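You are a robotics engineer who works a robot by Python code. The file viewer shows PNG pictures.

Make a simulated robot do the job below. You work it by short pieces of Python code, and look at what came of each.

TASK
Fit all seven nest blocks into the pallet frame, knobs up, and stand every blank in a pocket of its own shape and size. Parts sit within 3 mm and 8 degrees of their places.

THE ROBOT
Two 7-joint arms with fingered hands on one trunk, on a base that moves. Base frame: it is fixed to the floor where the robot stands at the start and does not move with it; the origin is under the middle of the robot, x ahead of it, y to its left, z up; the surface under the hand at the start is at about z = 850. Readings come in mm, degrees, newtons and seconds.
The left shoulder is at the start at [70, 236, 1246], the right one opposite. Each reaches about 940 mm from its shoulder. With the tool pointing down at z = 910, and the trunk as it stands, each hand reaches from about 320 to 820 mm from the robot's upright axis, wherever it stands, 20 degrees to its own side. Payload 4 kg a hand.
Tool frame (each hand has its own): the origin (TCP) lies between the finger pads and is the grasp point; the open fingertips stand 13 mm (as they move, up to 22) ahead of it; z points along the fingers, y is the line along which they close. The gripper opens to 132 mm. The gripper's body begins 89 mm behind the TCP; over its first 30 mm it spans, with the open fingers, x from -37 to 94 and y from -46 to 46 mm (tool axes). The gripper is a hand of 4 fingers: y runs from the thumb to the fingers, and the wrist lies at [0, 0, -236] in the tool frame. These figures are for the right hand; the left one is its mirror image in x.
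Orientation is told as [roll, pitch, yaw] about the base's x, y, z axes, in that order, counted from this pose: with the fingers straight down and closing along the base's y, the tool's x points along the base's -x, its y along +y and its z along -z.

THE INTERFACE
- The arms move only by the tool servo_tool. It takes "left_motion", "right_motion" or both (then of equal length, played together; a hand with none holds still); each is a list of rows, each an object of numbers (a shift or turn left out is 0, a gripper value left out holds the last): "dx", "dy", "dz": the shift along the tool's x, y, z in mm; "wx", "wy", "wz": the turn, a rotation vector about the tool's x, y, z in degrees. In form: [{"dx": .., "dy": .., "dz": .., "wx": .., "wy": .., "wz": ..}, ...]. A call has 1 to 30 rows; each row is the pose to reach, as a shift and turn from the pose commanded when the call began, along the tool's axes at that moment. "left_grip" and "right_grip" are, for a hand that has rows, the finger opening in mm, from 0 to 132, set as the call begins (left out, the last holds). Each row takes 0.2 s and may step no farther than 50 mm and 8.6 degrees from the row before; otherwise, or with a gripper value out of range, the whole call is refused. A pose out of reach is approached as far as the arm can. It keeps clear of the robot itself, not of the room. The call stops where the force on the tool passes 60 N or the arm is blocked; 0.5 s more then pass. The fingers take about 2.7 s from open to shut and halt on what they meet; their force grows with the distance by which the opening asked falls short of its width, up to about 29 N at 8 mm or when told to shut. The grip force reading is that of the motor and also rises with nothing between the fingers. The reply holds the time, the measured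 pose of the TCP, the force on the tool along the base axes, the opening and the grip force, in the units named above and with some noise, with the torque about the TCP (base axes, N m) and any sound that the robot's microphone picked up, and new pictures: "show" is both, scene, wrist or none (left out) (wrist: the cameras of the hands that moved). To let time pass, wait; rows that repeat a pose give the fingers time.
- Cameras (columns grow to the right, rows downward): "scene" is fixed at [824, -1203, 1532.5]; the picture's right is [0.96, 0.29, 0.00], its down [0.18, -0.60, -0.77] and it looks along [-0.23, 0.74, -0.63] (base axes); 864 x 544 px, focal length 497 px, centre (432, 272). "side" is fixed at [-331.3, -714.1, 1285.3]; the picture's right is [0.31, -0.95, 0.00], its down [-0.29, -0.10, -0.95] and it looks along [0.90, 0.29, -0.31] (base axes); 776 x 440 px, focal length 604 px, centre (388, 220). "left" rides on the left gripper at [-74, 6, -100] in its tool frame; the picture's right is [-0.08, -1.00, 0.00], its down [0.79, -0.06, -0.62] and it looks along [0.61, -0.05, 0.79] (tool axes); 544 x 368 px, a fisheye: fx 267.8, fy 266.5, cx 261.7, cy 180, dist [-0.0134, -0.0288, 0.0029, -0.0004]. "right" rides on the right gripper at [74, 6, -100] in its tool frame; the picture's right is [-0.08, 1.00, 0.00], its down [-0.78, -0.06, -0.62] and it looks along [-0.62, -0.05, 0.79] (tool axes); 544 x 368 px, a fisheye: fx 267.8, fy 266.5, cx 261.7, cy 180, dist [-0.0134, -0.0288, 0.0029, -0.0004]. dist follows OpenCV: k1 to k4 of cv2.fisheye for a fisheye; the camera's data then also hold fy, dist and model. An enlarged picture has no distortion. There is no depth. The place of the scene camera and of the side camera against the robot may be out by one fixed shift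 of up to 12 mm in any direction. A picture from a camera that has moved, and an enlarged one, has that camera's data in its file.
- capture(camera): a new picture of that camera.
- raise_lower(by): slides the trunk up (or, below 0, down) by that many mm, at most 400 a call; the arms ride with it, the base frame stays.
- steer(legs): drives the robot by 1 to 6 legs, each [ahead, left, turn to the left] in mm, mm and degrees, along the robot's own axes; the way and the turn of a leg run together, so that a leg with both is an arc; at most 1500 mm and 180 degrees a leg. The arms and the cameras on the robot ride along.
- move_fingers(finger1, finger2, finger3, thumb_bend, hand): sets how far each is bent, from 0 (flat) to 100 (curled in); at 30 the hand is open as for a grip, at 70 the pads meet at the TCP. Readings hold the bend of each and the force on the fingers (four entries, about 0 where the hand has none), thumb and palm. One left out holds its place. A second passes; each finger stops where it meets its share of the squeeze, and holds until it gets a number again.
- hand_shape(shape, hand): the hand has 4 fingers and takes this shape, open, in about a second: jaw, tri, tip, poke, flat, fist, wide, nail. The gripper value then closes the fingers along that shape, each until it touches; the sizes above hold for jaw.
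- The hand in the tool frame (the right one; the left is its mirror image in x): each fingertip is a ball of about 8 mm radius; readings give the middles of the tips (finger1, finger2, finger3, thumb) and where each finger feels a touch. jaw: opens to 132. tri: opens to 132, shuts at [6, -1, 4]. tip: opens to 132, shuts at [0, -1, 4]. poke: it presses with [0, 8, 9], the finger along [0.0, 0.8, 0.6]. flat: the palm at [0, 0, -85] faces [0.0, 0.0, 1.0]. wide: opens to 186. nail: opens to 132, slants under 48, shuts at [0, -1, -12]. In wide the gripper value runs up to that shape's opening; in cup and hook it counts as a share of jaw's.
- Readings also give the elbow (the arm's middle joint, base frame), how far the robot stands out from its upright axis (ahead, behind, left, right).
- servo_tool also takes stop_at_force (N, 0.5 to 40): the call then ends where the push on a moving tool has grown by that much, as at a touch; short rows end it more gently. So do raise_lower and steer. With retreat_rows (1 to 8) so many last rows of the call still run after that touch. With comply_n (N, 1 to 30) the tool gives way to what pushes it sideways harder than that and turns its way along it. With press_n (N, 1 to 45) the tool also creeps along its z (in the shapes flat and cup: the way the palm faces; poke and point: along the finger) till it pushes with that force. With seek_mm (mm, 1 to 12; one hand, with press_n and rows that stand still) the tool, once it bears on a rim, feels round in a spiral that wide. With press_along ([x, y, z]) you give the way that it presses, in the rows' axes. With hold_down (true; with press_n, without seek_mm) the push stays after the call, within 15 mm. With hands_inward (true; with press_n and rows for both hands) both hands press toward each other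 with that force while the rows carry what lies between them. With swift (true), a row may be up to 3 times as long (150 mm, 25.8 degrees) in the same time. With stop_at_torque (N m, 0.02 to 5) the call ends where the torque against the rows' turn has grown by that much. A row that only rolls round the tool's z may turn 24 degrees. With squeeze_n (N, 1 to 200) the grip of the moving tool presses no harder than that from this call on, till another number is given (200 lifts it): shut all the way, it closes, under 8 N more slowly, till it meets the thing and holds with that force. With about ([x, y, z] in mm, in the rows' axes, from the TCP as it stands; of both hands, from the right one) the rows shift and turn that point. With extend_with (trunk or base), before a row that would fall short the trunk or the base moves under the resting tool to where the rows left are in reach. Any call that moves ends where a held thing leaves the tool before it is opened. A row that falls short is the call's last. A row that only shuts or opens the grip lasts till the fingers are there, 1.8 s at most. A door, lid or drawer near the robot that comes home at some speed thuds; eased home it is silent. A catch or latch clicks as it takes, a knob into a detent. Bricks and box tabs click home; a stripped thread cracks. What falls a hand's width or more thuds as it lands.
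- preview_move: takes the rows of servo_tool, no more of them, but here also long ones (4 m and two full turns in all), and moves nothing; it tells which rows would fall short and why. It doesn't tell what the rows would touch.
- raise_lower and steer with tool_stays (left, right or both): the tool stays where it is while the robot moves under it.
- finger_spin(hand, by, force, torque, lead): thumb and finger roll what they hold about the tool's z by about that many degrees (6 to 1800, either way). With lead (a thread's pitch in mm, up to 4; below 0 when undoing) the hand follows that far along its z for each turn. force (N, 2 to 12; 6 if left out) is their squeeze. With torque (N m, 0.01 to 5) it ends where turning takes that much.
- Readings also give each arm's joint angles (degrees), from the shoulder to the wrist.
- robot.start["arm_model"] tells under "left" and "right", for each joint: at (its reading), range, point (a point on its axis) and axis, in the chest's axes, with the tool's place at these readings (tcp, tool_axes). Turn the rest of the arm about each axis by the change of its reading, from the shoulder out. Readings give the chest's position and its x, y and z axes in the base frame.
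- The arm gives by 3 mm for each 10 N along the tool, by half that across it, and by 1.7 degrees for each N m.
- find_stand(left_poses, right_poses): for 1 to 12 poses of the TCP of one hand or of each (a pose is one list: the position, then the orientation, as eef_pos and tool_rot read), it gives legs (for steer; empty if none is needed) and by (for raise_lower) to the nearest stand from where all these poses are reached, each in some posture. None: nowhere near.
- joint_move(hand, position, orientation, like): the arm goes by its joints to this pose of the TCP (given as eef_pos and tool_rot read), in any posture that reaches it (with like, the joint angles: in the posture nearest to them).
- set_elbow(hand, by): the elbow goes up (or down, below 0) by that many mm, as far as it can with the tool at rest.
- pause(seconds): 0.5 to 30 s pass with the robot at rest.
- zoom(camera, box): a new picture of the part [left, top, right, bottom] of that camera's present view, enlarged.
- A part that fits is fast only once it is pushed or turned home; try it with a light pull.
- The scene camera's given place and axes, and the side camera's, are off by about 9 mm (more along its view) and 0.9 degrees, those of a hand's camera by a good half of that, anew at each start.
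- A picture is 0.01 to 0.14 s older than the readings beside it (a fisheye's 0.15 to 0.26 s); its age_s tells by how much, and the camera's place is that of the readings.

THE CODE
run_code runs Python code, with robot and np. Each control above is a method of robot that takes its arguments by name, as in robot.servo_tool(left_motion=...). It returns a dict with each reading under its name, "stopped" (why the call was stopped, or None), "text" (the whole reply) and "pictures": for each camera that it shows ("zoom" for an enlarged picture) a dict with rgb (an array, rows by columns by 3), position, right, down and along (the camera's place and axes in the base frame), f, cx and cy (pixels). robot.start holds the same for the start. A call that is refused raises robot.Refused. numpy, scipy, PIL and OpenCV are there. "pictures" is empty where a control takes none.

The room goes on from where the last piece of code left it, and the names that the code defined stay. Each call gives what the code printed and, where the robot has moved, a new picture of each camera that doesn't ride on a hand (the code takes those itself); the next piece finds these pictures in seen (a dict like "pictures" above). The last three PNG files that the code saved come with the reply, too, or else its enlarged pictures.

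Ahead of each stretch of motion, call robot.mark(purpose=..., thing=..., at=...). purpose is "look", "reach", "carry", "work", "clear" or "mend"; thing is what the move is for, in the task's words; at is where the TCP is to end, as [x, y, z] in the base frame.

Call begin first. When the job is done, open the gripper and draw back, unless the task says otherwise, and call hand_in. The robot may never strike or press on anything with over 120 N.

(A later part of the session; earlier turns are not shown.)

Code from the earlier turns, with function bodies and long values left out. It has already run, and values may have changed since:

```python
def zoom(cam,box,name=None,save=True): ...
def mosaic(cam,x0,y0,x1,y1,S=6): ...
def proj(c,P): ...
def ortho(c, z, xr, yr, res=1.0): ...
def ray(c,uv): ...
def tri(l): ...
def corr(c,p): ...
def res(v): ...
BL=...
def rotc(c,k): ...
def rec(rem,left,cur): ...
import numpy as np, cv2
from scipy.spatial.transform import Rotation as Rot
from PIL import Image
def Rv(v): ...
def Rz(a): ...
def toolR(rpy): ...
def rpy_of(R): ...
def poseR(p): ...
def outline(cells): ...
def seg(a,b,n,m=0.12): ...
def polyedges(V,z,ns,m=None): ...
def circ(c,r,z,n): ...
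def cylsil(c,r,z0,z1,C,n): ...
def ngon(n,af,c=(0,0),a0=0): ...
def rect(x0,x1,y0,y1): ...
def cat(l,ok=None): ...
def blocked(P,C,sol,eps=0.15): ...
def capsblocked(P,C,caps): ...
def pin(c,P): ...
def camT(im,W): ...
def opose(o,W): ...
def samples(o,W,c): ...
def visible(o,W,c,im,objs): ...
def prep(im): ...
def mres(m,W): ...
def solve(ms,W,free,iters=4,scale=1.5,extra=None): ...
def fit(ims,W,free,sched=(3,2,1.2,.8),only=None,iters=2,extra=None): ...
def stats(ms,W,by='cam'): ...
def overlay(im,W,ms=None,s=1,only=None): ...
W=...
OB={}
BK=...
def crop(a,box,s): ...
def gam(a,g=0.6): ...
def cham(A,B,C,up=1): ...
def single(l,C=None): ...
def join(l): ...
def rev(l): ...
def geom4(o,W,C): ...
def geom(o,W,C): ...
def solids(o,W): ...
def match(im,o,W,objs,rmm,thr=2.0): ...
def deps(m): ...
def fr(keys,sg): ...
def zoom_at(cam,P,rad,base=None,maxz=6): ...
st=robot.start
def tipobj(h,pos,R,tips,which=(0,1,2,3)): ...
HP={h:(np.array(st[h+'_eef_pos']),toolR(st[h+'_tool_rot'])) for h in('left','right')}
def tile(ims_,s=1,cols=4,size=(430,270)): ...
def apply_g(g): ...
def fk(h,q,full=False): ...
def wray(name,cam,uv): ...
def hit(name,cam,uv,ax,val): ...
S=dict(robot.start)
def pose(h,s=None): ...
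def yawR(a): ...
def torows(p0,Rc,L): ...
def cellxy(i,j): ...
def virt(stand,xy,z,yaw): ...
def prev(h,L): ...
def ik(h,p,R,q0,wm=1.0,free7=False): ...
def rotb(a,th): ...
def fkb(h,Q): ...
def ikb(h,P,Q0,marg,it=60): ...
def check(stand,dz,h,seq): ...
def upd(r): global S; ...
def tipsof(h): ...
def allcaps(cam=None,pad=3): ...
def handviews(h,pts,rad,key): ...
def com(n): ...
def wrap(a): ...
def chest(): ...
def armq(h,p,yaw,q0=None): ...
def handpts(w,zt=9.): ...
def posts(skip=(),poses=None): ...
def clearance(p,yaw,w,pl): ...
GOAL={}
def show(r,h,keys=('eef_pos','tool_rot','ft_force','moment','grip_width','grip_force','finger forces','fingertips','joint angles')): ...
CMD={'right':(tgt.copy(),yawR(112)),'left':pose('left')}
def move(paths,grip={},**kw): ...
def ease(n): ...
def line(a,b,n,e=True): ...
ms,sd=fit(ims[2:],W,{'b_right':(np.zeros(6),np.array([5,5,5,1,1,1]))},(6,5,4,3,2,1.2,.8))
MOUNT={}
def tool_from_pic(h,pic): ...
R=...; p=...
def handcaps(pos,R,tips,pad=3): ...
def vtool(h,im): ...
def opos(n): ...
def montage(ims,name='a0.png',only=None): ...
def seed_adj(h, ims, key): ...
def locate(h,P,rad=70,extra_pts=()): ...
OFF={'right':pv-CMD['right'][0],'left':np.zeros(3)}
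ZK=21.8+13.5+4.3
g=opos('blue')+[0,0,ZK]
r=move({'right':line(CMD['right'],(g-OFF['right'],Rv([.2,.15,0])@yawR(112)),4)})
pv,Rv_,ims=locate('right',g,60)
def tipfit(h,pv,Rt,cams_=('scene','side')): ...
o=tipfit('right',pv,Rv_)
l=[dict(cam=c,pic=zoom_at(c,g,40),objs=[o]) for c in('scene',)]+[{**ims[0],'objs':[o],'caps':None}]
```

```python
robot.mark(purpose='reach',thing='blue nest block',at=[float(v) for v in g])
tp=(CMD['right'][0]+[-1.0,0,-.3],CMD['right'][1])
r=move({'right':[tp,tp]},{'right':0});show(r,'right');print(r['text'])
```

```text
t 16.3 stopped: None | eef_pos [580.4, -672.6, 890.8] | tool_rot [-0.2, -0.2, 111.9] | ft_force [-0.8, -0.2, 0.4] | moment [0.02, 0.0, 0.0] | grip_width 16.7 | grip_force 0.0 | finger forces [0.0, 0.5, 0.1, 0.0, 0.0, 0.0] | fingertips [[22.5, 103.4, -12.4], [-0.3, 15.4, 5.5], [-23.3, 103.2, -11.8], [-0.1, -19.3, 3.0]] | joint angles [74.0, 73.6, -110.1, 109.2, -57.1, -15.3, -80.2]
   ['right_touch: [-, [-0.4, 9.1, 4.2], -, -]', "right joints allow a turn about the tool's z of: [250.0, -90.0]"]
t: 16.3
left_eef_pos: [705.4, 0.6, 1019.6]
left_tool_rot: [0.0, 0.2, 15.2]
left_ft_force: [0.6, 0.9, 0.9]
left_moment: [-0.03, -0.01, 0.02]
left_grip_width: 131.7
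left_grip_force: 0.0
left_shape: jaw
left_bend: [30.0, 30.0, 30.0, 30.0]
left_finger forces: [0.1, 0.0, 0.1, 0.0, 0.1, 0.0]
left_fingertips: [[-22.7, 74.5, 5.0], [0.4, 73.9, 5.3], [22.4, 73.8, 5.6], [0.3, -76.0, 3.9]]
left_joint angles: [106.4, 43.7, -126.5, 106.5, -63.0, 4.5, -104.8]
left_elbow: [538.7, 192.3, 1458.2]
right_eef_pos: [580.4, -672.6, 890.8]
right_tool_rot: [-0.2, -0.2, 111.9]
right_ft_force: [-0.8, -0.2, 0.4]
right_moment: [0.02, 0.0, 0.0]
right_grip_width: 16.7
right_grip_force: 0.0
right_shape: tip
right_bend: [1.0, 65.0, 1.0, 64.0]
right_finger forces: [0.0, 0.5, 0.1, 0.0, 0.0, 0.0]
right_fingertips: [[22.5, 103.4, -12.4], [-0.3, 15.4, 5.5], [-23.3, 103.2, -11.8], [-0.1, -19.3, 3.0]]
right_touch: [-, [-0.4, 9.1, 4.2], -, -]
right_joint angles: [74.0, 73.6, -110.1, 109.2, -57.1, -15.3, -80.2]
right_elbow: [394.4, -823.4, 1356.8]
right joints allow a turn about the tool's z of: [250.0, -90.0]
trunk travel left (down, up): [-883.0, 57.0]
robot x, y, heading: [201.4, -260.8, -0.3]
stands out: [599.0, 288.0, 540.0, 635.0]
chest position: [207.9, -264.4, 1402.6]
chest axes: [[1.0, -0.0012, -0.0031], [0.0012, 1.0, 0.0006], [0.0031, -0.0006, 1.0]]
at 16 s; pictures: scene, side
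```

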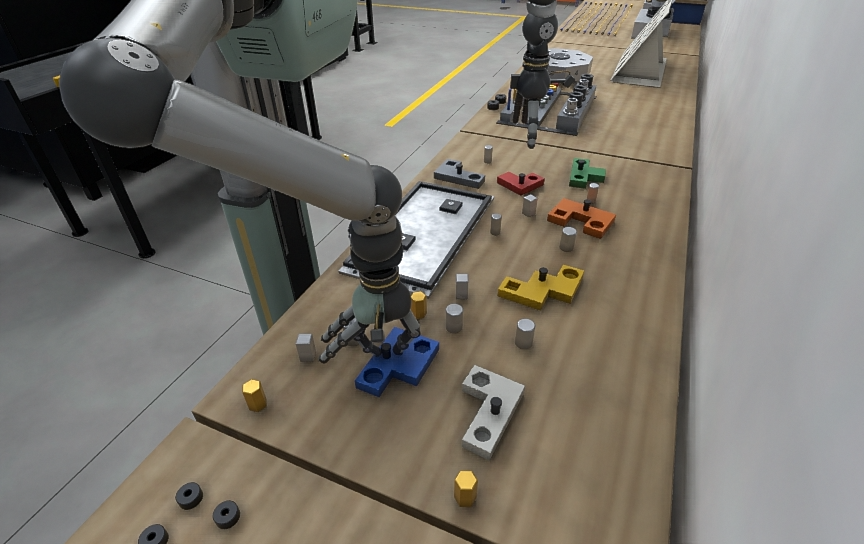

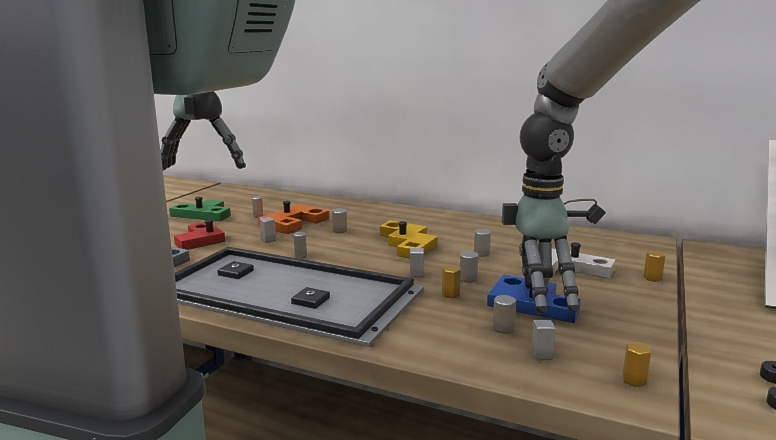

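```python
r=upd(robot.pause(seconds=0.8));show(r,'right')
def views(h,P,rad,hrad=None,cams_=('scene','side'),pts=()):
    ims=handviews(h,[P,*pts],hrad or rad,'b_'+h);seed_adj(h,ims,'b_'+h)
    for c in cams_:
        pic=zoom_at(c,np.array(P,float),rad)
        if pic is not None:ims.append(dict(cam=c,pic=pic,objs=list(OB.values()),caps=allcaps(c)))
    return ims
def measure(h,ims,n=None,sg=(2,2,2,2,2,2),sched=(4,3,2,1.2,.8),bs=(1.5,1.5,1.5,.15,.15,.15)):
    free={'b_'+h:(W['b_'+h].copy(),np.array(bs))}
    if n:free['p_'+n]=(W['p_'+n].copy(),np.array(sg,float))
    ms,sd=fit(ims,W,free,sched)
    p,R=vtool(h,ims[0]);print('vTCP',p,rpy_of(R),'-cmd',p-CMD[h][0])
    if n:print(n,W['p_'+n],'sd',sd['p_'+n],stats([m for m in ms if m['o']['name']==n],W))
    return p,R,ms
ims=views('right',opos('blue')+[0,0,25],70,75)
pv,Rt,ms=measure('right',ims,'blue');montage(ims)
```

```text
t 17.2 stopped: None | eef_pos [579.3, -672.5, 889.4] | tool_rot [0.0, -0.2, 112.0] | ft_force [1.1, -0.3, 0.7] | moment [0.0, 0.06, 0.01] | grip_width 10.1 | grip_force 29.2 | finger forces [0.0, 26.4, 0.0, 0.0, 26.6, 0.0] | fingertips [[22.6, 93.7, -4.9], [0.1, 11.8, 5.1], [-23.4, 94.4, -4.8], [0.0, -12.2, 2.9]] | joint angles [73.9, 73.6, -110.1, 109.2, -57.0, -15.3, -80.2]
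   ['right_touch: [-, [-0.2, 8.0, 5.3], -, [0.7, -7.1, 2.8]]']
vTCP [ 580.2  -672.81  887.95] [ -0.1   -0.28 111.92] -cmd [ 0.85  1.53 -1.1 ]
blue [ 579.66 -672.96    0.02    0.04    0.07   -8.76] sd [0.05 0.06 0.06 0.07 0.09 0.05] {'right': '149/204 med 0.07', 'scene': '198/231 med 0.05', 'side': '113/148 med 0.05'}
at 17 s; pictures: scene, side, a0.png
```

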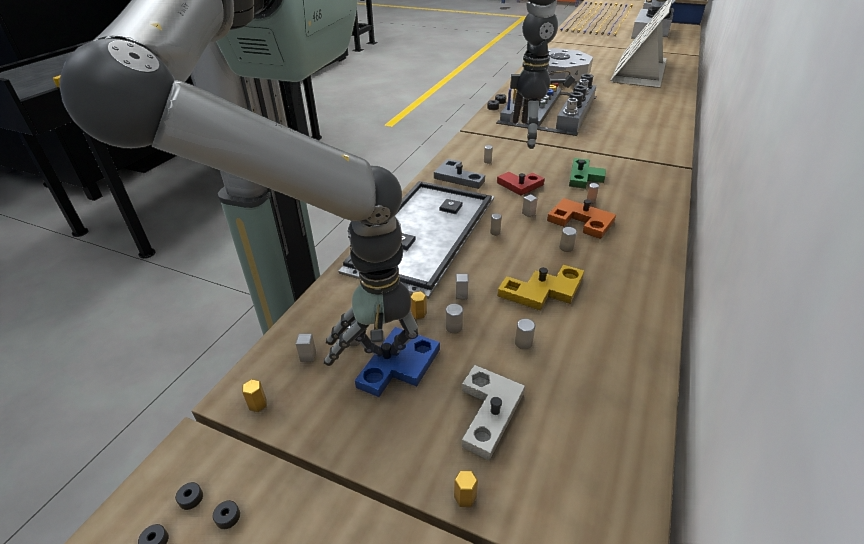

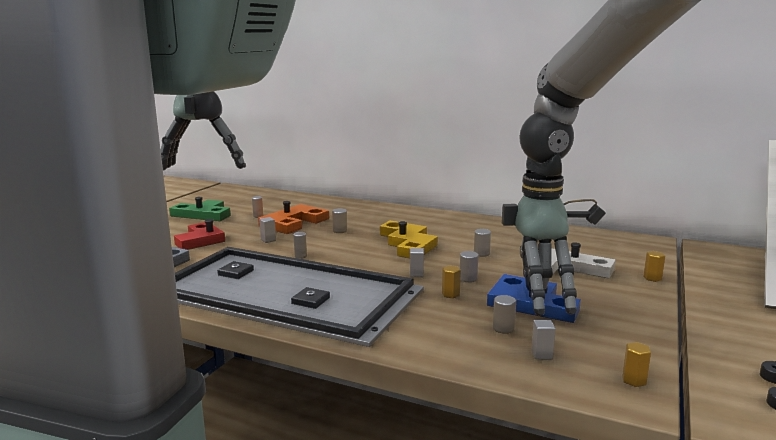

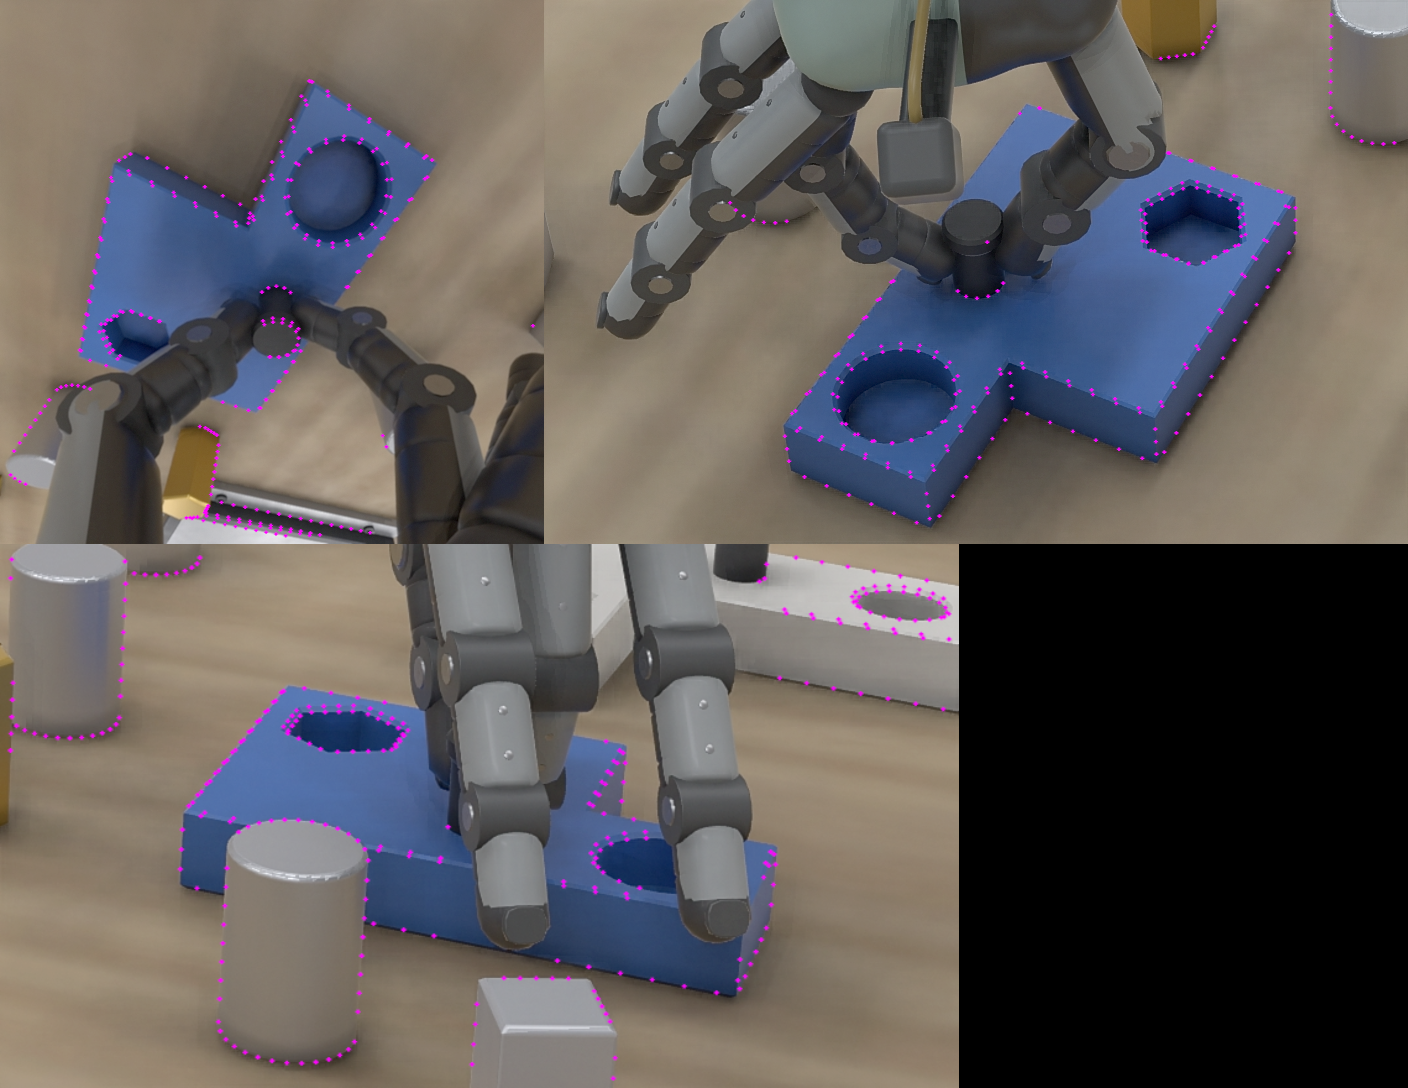

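```python
def yawof(R): return rpy_of(R)[2]
def route(a,b,zc,dyaw=None,up=None,down=None,vmax=42.,wmax=8.3,acc=.3,tail=True,a0=.2):
    """up/down: heights at which the sideways travel may begin / must have ended"""
    (pa,Ra),(pb,Rb)=a,b;pa=np.array(pa,float);pb=np.array(pb,float)
    d=wrap(yawof(Rb)-yawof(Ra))
    if dyaw is not None:d+=360*round((dyaw-d)/360)
    tv=Rot.from_matrix(Rb@(Rz(d)@Ra).T).as_rotvec(degrees=True)
    up=max(pa[2],up if up is not None else zc-18);down=max(pb[2],down if down is not None else zc-18)
    D=np.linalg.norm(pb[:2]-pa[:2]);k=min(.35,45/max(D,abs(d)*5,1))
    t=np.linspace(0,1,60)[:,None];bez=lambda A,B,C:(1-t)**2*np.array(A)+2*t*(1-t)*np.array(B)+t*t*np.array(C)
    k2=min(.35,k*max(1,(zc-down)/25))
    Q=np.vstack([[0,pa[2]],bez([0,up],[0,max(zc,up)],[k,zc]),bez([1-k2,zc],[1,max(zc,down)],[1,down]),[1,pb[2]]])
    ds=np.maximum(np.hypot(np.diff(Q[:,0])*D,np.diff(Q[:,1]))/vmax,np.abs(np.diff(Q[:,0]))*(abs(d)+np.linalg.norm(tv))/wmax);s=np.r_[0,np.cumsum(ds)];L=s[-1]
    for n in range(2,80):
        i=np.arange(n);v=np.minimum(1,np.minimum(a0+acc*i,(.03+.09*(n-1-i)**1.6) if tail else .25+acc*(n-1-i)))
        if v.sum()>=L:break
    u=np.cumsum(v)*L/v.sum();f=np.interp(u,s,Q[:,0]);z=np.interp(u,s,Q[:,1])
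    o=[(np.r_[pa[:2]+(pb[:2]-pa[:2])*ff,zz],Rv(tv*ff)@Rz(d*ff)@Ra) for ff,zz in zip(f,z)]
    o[-1]=(pb,Rb)
    return o+([(pb,Rb)] if tail else [])
def objT(p): return p[:3]+[0,0,W['z0'][0]],poseR(p)
def setobj(n,t,R):
    zz=R[:,2];ax=np.cross([0,0,1],zz);nn=np.linalg.norm(ax);tv=ax/max(nn,1e-9)*np.degrees(np.arctan2(nn,zz[2]));Ry=Rv(tv).T@R
    W['p_'+n]=np.r_[t-[0,0,W['z0'][0]],tv[:2],np.degrees(np.arctan2(Ry[1,0],Ry[0,0]))]
def cmd_for(h,n,goal):
    """command pose that takes the held thing from where it was last measured to goal"""
    t0,Ra=objT(W['p_'+n]);t1,Rb=objT(np.array(goal,float));Q=Rb@Ra.T;p,R=CMD[h]
    return t1+Q@(p-t0),Q@R
def carried(h,n,old):
    t0,Ra=objT(W['p_'+n]);Q=CMD[h][1]@old[1].T;setobj(n,CMD[h][0]+Q@(t0-old[0]),Q@Ra)
def run(h,L,grip=None,**kw):
    t=prev(h,L[:30] if len(L)<=30 else L[1::2]).split('\n')[0]
    if not t.startswith('every'):raise RuntimeError(t)
    assert len(L)<=30,len(L)
    return move({h:L},{} if grip is None else {h:grip},**kw)
hov=GOAL['blue']+[0,0,19,0,0,0]
b=cmd_for('right','blue',hov);L=route(CMD['right'],b,CMD['right'][0][2]+78,down=b[0][2]+12)
print(len(L));print(np.round([p for p,R in L],1))
old=CMD['right'];robot.mark(purpose='carry',thing='blue nest block',at=[float(v) for v in b[0]-[0,0,19]])
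r=run('right',L);show(r,'right');carried('right','blue',old)
ims=views('right',opos('blue')+[0,0,15],75,90);montage(ims)
```

```text
21
[[ 579.3 -674.3  897.4]
 [ 579.3 -674.3  918.4]
 [ 579.3 -674.   951.9]
 [ 571.3 -638.5  966.9]
 [ 562.1 -597.7  967. ]
 [ 552.9 -556.8  967. ]
 [ 543.7 -515.9  967. ]
 [ 534.5 -475.   967. ]
 [ 525.3 -434.2  967. ]
 [ 516.1 -393.3  967. ]
 [ 506.9 -352.4  967. ]
 [ 497.7 -311.6  967. ]
 [ 488.5 -270.7  967. ]
 [ 479.2 -229.8  967. ]
 [ 470.1 -189.   965.6]
 [ 462.7 -156.3  954. ]
 [ 460.1 -144.6  934.9]
 [ 459.9 -144.   922.2]
 [ 459.9 -144.   917.2]
 [ 459.9 -144.   915.9]
 [ 459.9 -144.   915.9]]
t 22.4 stopped: None | eef_pos [461.9, -144.4, 916.6] | tool_rot [0.0, -0.3, 114.4] | ft_force [0.0, -0.6, -3.3] | moment [-0.02, 0.05, -0.01] | grip_width 10.3 | grip_force 29.3 | finger forces [0.1, 26.2, 0.1, 0.1, 26.6, 0.0] | fingertips [[22.9, 79.0, 3.8], [0.1, 11.8, 5.1], [-23.0, 78.4, 4.2], [0.0, -12.2, 2.9]] | joint angles [79.9, -16.4, -115.7, 101.9, -69.3, -14.5, 3.5]
   ['right_touch: [-, [0.7, 8.5, 4.6], -, [-0.1, -7.3, 2.0]]', "right joints allow a turn about the tool's z of: [170.0, -180.0]"]
at 22 s; pictures: scene, side, a0.png
```

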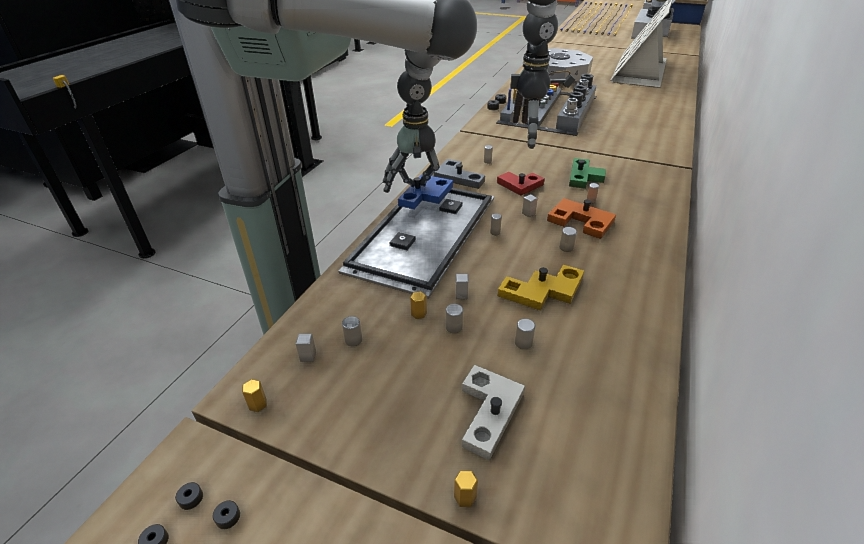

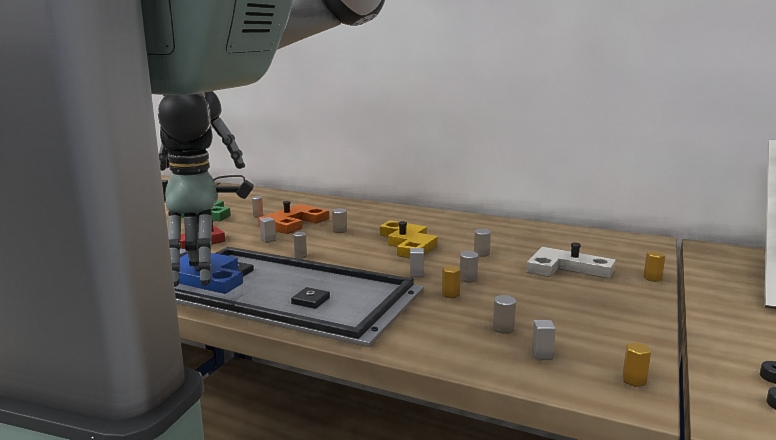

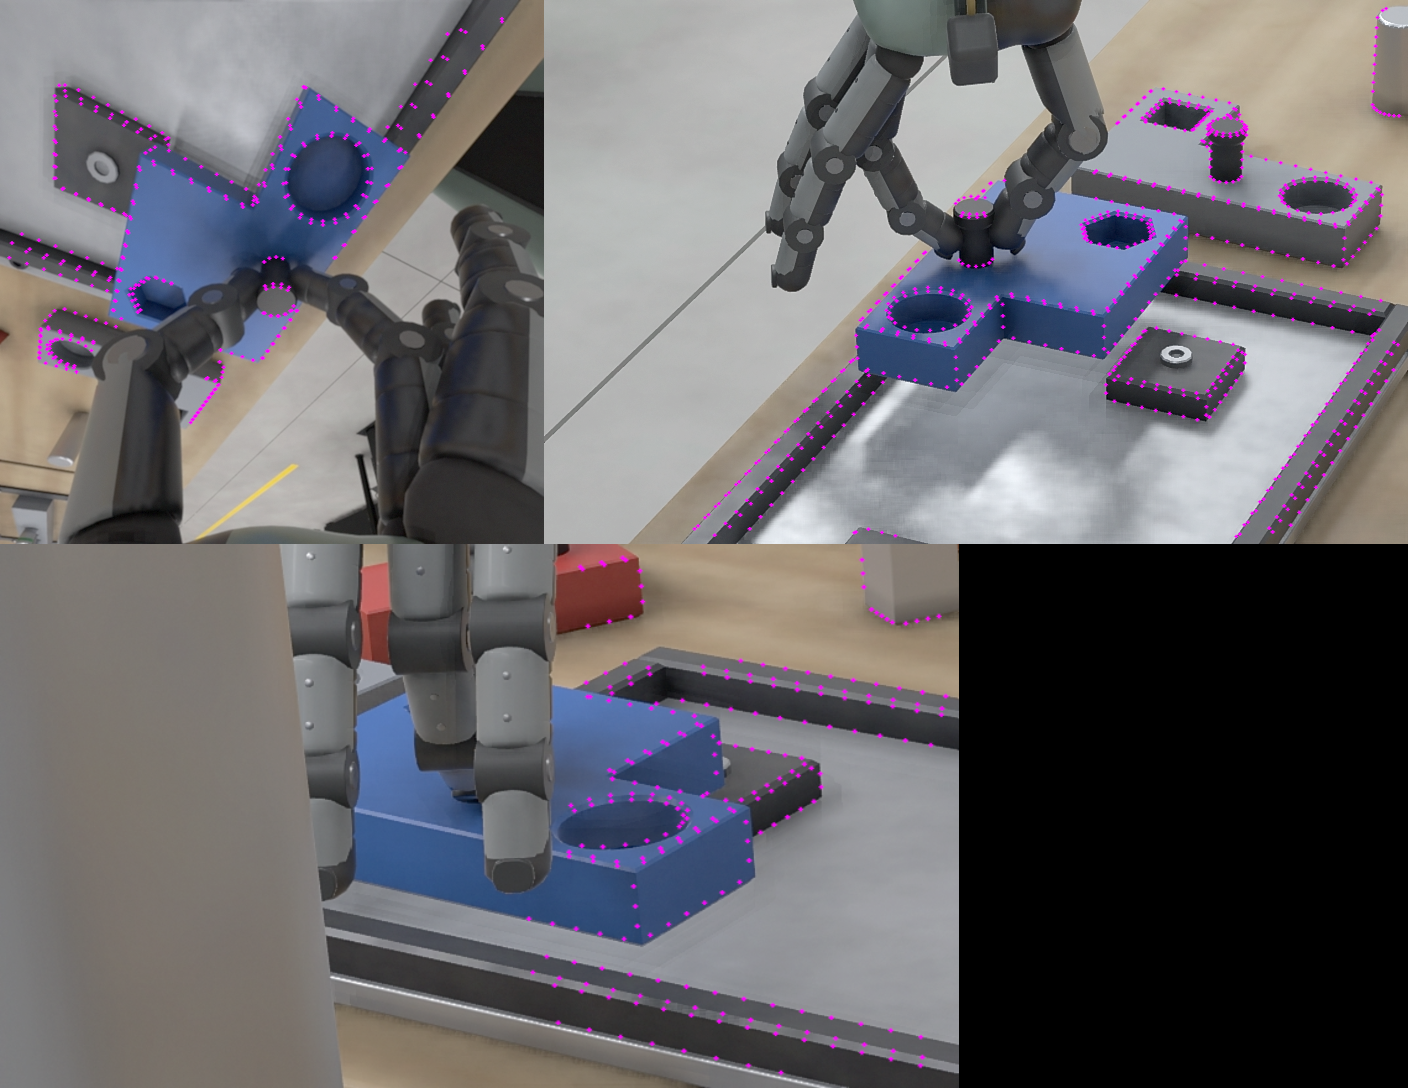

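```python
pv,Rt,ms=measure('right',ims,'blue');print('err',W['p_blue']-hov,S['right_bend'])
W['p_blue'][:]=W['p_blue']
print(stats(ms,W,'both'))
```

```text
vTCP [ 461.33 -143.83  914.59] [ -0.21  -0.45 114.3 ] -cmd [ 1.41  0.18 -1.35]
blue [ 461.33 -143.77   26.72    0.42   -0.79   -7.16] sd [0.07 0.09 0.08 0.08 0.1  0.07] {'right': '140/203 med 0.13', 'scene': '183/229 med 0.07', 'side': '77/90 med 0.06'}
err [ 1.1  -1.11 -0.19  0.42 -0.79 -0.67] [25.0, 68.0, 25.0, 67.0]
{('right', 'gray'): '56/91 med 0.29', ('right', 'blue'): '140/203 med 0.13', ('right', 'frame'): '78/105 med 0.16', ('scene', 'gray'): '176/217 med 0.06', ('scene', 'blue'): '183/229 med 0.07', ('scene', 'c1'): '17/19 med 0.09', ('scene', 'frame'): '217/286 med 0.05', ('side', 'red'): '6/12 med 0.39', ('side', 'blue'): '77/90 med 0.06', ('side', 'q1'): '9/12 med 0.25', ('side', 'frame'): '112/127 med 0.04'}
at 22 s; pictures: none, as the robot has not moved
```

```python
def insert_rows(h,n,goal,zal,press=1.3,step=4.5):
    """align by the height zal over the goal, then straight down"""
    a=cmd_for(h,n,np.array(goal)+[0,0,zal,0,0,0]);L=line(CMD[h],a,2,False)+[(a[0]-[0,0,.7],a[1])]
    zs=list(np.arange(zal-3,2.5,-step))+[1.8,.3,-press*.7,-press,-press]
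    return L+[(a[0]+[0,0,z-zal],a[1]) for z in zs]
L=insert_rows('right','blue',GOAL['blue'],14.5);old=CMD['right']
robot.mark(purpose='carry',thing='blue nest block',at=[float(v) for v in L[-1][0]])
r=run('right',L,stop_at_force=9);show(r,'right');carried('right','blue',old)
W['p_blue'][2]=max(W['p_blue'][2],7.9)
ims=views('right',opos('blue')+[0,0,15],75,90);pv,Rt,ms=measure('right',ims,'blue');print('err',W['p_blue']-GOAL['blue']);montage(ims)
```

```text
t 24.3 stopped: stopped in row 7 (right hand): the force on the tool changed by as much as was asked; the commanded pose now lies on the row's line, as far along as the tool got | eef_pos [458.5, -141.4, 904.6] | tool_rot [0.9, -0.2, 114.9] | ft_force [0.6, -0.2, -2.6] | moment [-0.04, 0.02, 0.02] | grip_width 11.1 | grip_force 28.8 | finger forces [0.0, 27.2, 0.0, 0.1, 28.4, 0.0] | fingertips [[22.9, 79.0, 3.8], [0.0, 11.9, 4.0], [-23.0, 78.4, 4.2], [0.0, -12.2, 2.9]] | joint angles [78.7, -17.0, -116.6, 99.7, -68.6, -13.9, 1.5]
   ['right_touch: [-, [-0.5, 7.1, 3.4], -, [-0.3, -7.2, 2.1]]', "right joints allow a turn about the tool's z of: [170.0, -180.0]", "stopped in row 7 (right hand): the force on the tool changed by as much as was asked; the commanded pose now lies on the row's line, as far along as the tool got"]
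vTCP [ 459.73 -141.18  903.92] [  0.79  -0.36 114.83] -cmd [ 1.23  0.22 -0.68]
blue [ 459.67 -142.09   16.25   -1.33   -0.23   -6.49] sd [0.06 0.09 0.08 0.07 0.09 0.06] {'right': '149/207 med 0.11', 'scene': '192/230 med 0.06', 'side': '75/90 med 0.04'}
err [-0.56  0.57  8.34 -1.33 -0.23 -0.01]
at 24 s; pictures: scene, side, a0.png
```

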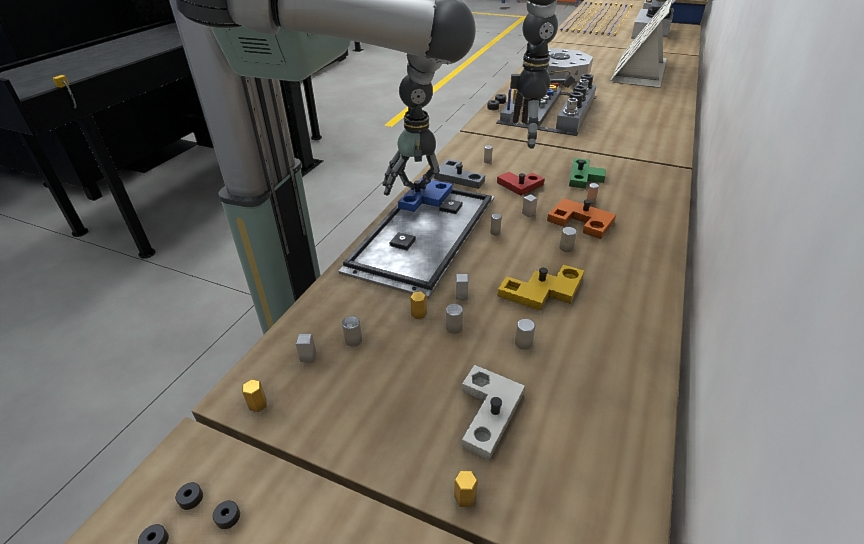

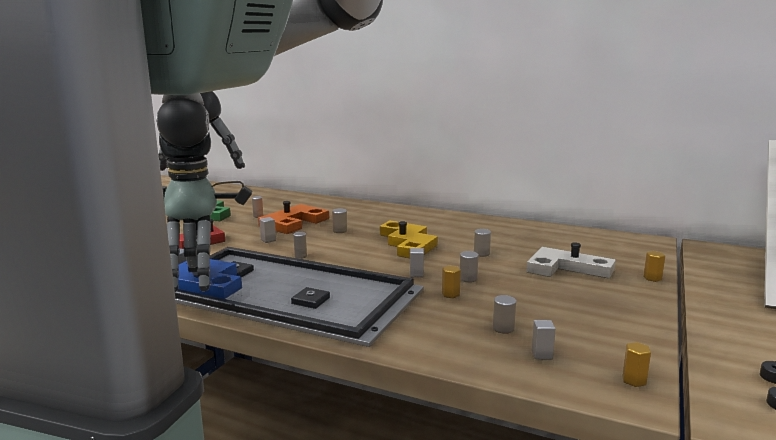

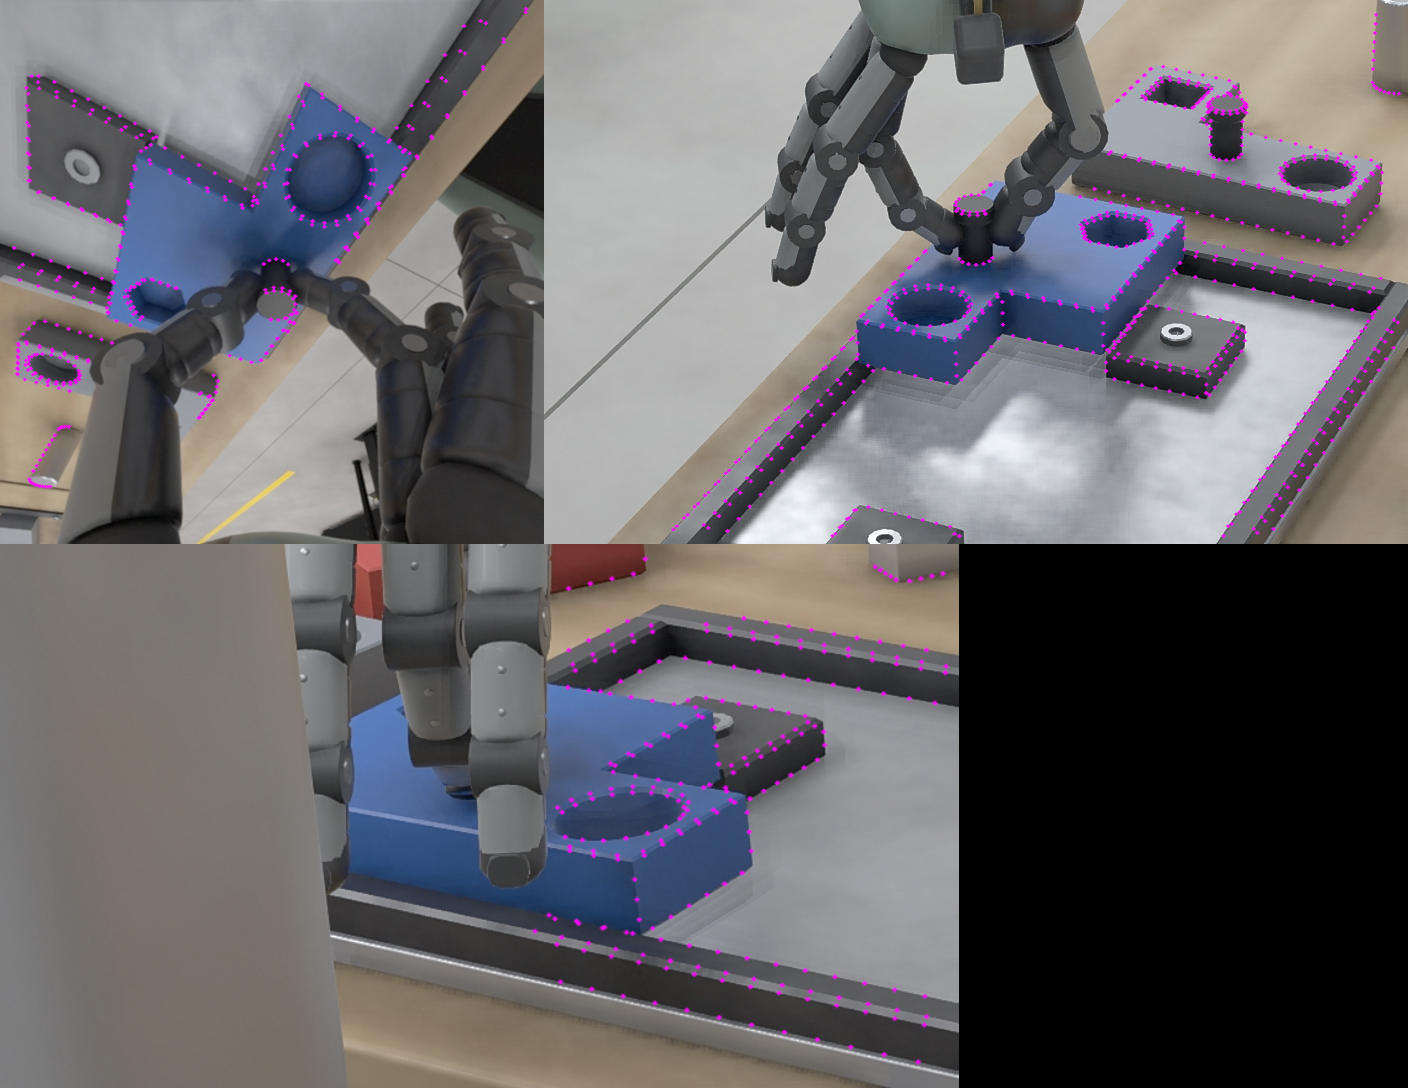

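```python
def down_rows(h,n,goal,press=1.3,step=3.5):
    z0=W['p_'+n][2]-goal[2];a=cmd_for(h,n,np.array(goal)+[0,0,z0-1.5,0,0,0])
    zs=list(np.arange(z0-3.5,2.2,-step))+[1.5,.2,-press*.7,-press,-press]
    return [a]+[(a[0]+[0,0,z-(z0-1.5)],a[1]) for z in zs if z<z0-1.5]
L=down_rows('right','blue',GOAL['blue']);old=CMD['right']
r=run('right',L,stop_at_force=12);show(r,'right');carried('right','blue',old)
W['p_blue'][2]=max(W['p_blue'][2],7.9)
ims=views('right',opos('blue')+[0,0,15],75,90);pv,Rt,ms=measure('right',ims,'blue');print('err',W['p_blue']-GOAL['blue'])
```

```text
t 26.0 stopped: None | eef_pos [460.2, -144.6, 897.7] | tool_rot [0.6, -1.5, 114.9] | ft_force [0.3, -0.7, -2.4] | moment [-0.01, 0.04, 0.0] | grip_width 10.6 | grip_force 28.3 | finger forces [0.0, 26.9, 0.1, 0.0, 27.3, 0.0] | fingertips [[22.9, 79.0, 3.8], [0.1, 12.9, 4.9], [-23.0, 78.4, 4.2], [0.0, -12.2, 2.9]] | joint angles [77.8, -15.7, -117.5, 99.9, -66.6, -15.2, 0.0]
   ['right_touch: [-, [-0.1, 7.6, 4.7], -, [-0.4, -7.2, 2.2]]', "right joints allow a turn about the tool's z of: [180.0, -180.0]"]
vTCP [ 460.57 -142.78  895.99] [  0.54  -1.51 114.88] -cmd [1.36 0.09 1.02]
blue [ 460.14 -142.75    7.95    0.02    0.04   -6.85] sd [0.07 0.09 0.08 0.08 0.1  0.06] {'right': '144/207 med 0.14', 'scene': '181/223 med 0.09', 'side': '67/77 med 0.05'}
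err [-0.08 -0.1   0.04  0.02  0.04 -0.36]
at 26 s; pictures: scene, side, 206_zoom.png, 208_zoom.png, 210_zoom.png
```

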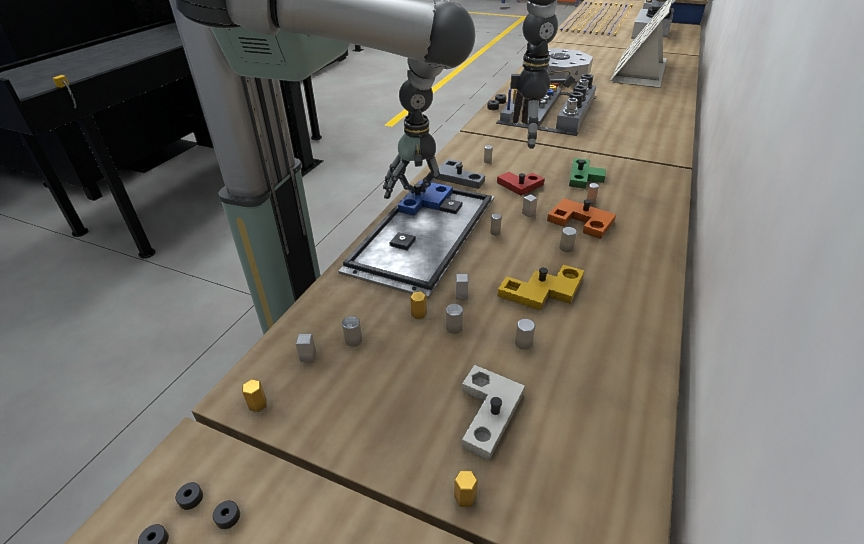

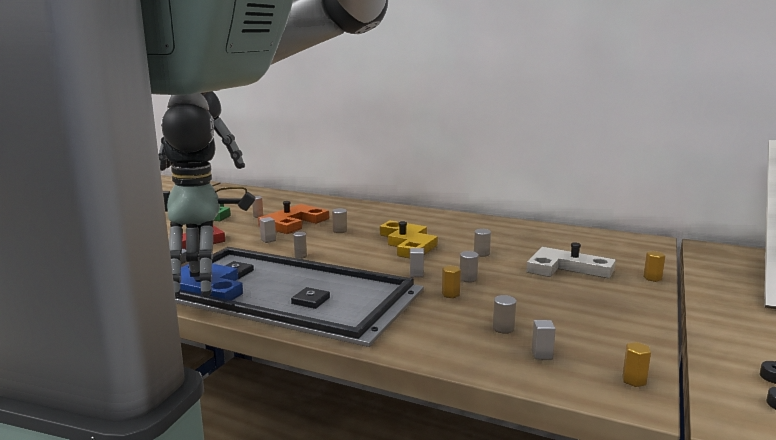

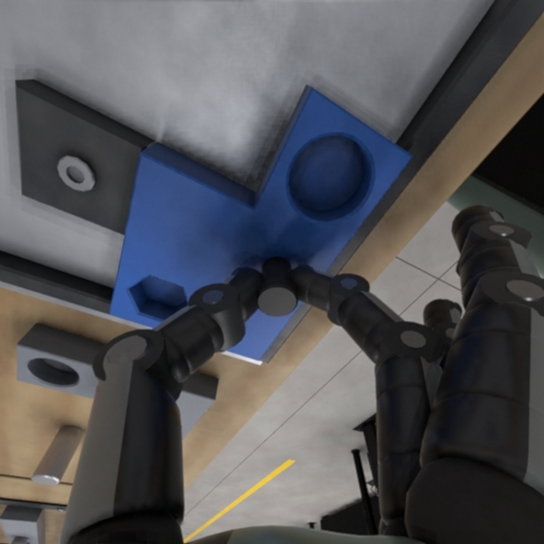

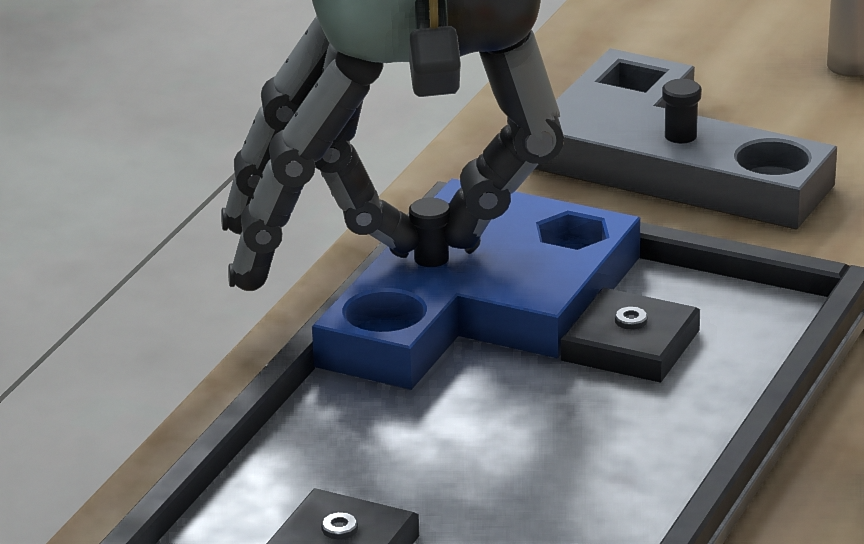

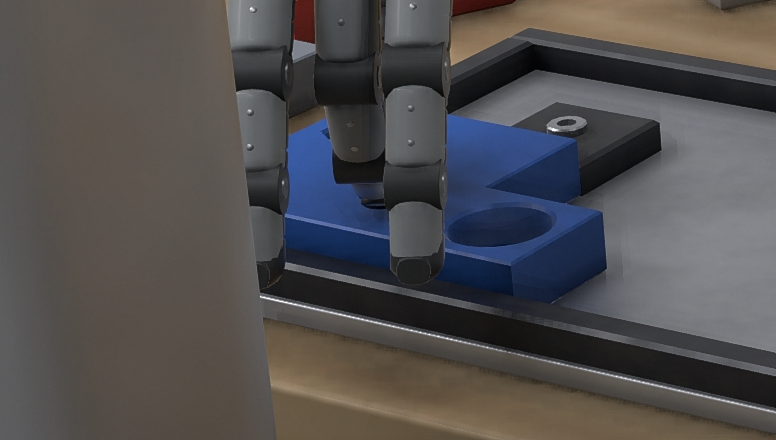

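```python
def release(h,n,w):
    robot.mark(purpose='clear',thing=THING[n],at=[float(v) for v in CMD[h][0]+[0,0,40]])
    r=move({h:[CMD[h]]},{h:w});show(r,h,('ft_force','grip_width','finger forces','fingertips'));return r
THING={n:n+' nest block' for n in BL}
THING.update({n:{'S':'small round blank','L':'large round blank','Q':'square blank','H':'hexagonal blank'}[t] for n,(t,_) in BK.items()})
r=release('right','blue',34)
```

```text
t 27.5 stopped: None | ft_force [0.5, 0.4, 0.9] | grip_width 35.1 | finger forces [0.0, 0.0, 0.0, 0.0, 0.0, 0.0] | fingertips [[22.9, 101.4, -11.7], [-0.2, 24.5, 5.0], [-22.9, 101.9, -12.1], [-0.8, -26.3, 2.7]]
   ["right joints allow a turn about the tool's z of: [180.0, -180.0]"]
at 28 s; pictures: scene, side
```

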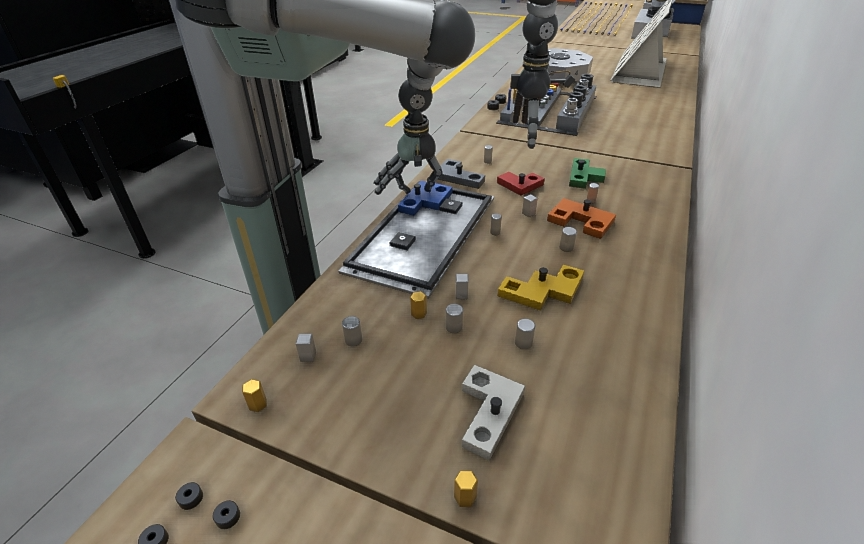

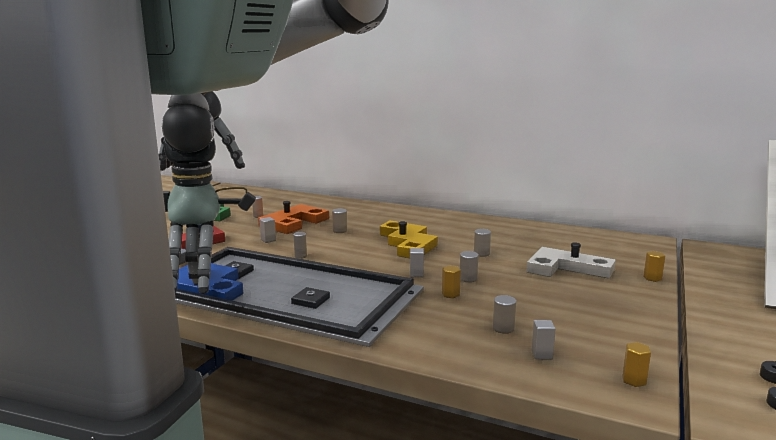

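```python
OFF['right']=pv-CMD['right'][0]
ZB=48-4.0   # TCP height over a blank's foot
def gpoint(n): return opos(n)+[0,0,ZK if OB[n]['kind']=='block' else ZB]
def remeasure(n,sg=(1,1,0,0,0,1),cams_=('scene','side')):
    P=opos(n)+[0,0,15];l=[dict(cam=c,pic=zoom_at(c,P,70),objs=list(OB.values()),caps=allcaps(c)) for c in cams_];l=[i for i in l if i['pic'] is not None]
    ms,sd=fit(l,W,{'p_'+n:(W['p_'+n].copy(),np.array(sg,float))},(2.5,1.5,1,.7),only=[n])
    print(n,'now',W['p_'+n],'vs goal',W['p_'+n]-GOAL[n] if n in GOAL else '',stats(ms,W));return l
def approach(h,n,yaw,w,zc=952,up=930,down=922,above=5):
    g=gpoint(n);b=(g+[0,0,above]-OFF[h]*.5,yawR(yaw));d=yaw-YAW[h]
    L=route(CMD[h],b,zc,dyaw=d,up=up,down=down);print('rows',len(L))
    robot.mark(purpose='reach',thing=THING[n],at=[float(v) for v in g])
    r=run(h,L,w);YAW[h]=yaw;show(r,h,('eef_pos','tool_rot','ft_force','grip_width','joint angles'))
    if r['stopped']:raise RuntimeError(r['stopped'])
    pv,Rt,ims=locate(h,opos(n)+[0,0,25],75);print('error to grasp',pv-g);return pv,Rt,ims
YAW={'right':115,'left':15}
pv,Rt,ims=approach('right','white',28,None)
W['p_blue'][2:5]=[W['frm'][3],0,0];l=remeasure('blue');montage(ims+l[:1])
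```

```text
rows 24
t 33.1 stopped: None | eef_pos [780.2, -732.2, 896.3] | tool_rot [-0.2, 0.2, 28.2] | ft_force [-0.3, -0.1, 0.7] | grip_width 35.3 | joint angles [82.2, 46.6, -118.3, 60.2, -57.3, 11.0, -10.0]
   ["right joints allow a turn about the tool's z of: [200.0, -170.0]"]
visual TCP [ 781.42 -732.3   895.42] [-0.24  0.06 28.19] minus cmd [ 1.19 -1.39  2.04] {'right': '185/256 med 0.08'}
error to grasp [ 0.51 -1.43  6.53]
blue now [ 459.99 -143.35    7.91    0.      0.     -6.89] vs goal [-0.24 -0.69  0.    0.    0.   -0.4 ] {'scene': '91/257 med 0.06', 'side': '92/110 med 0.05'}
at 33 s; pictures: scene, side, a0.png
```

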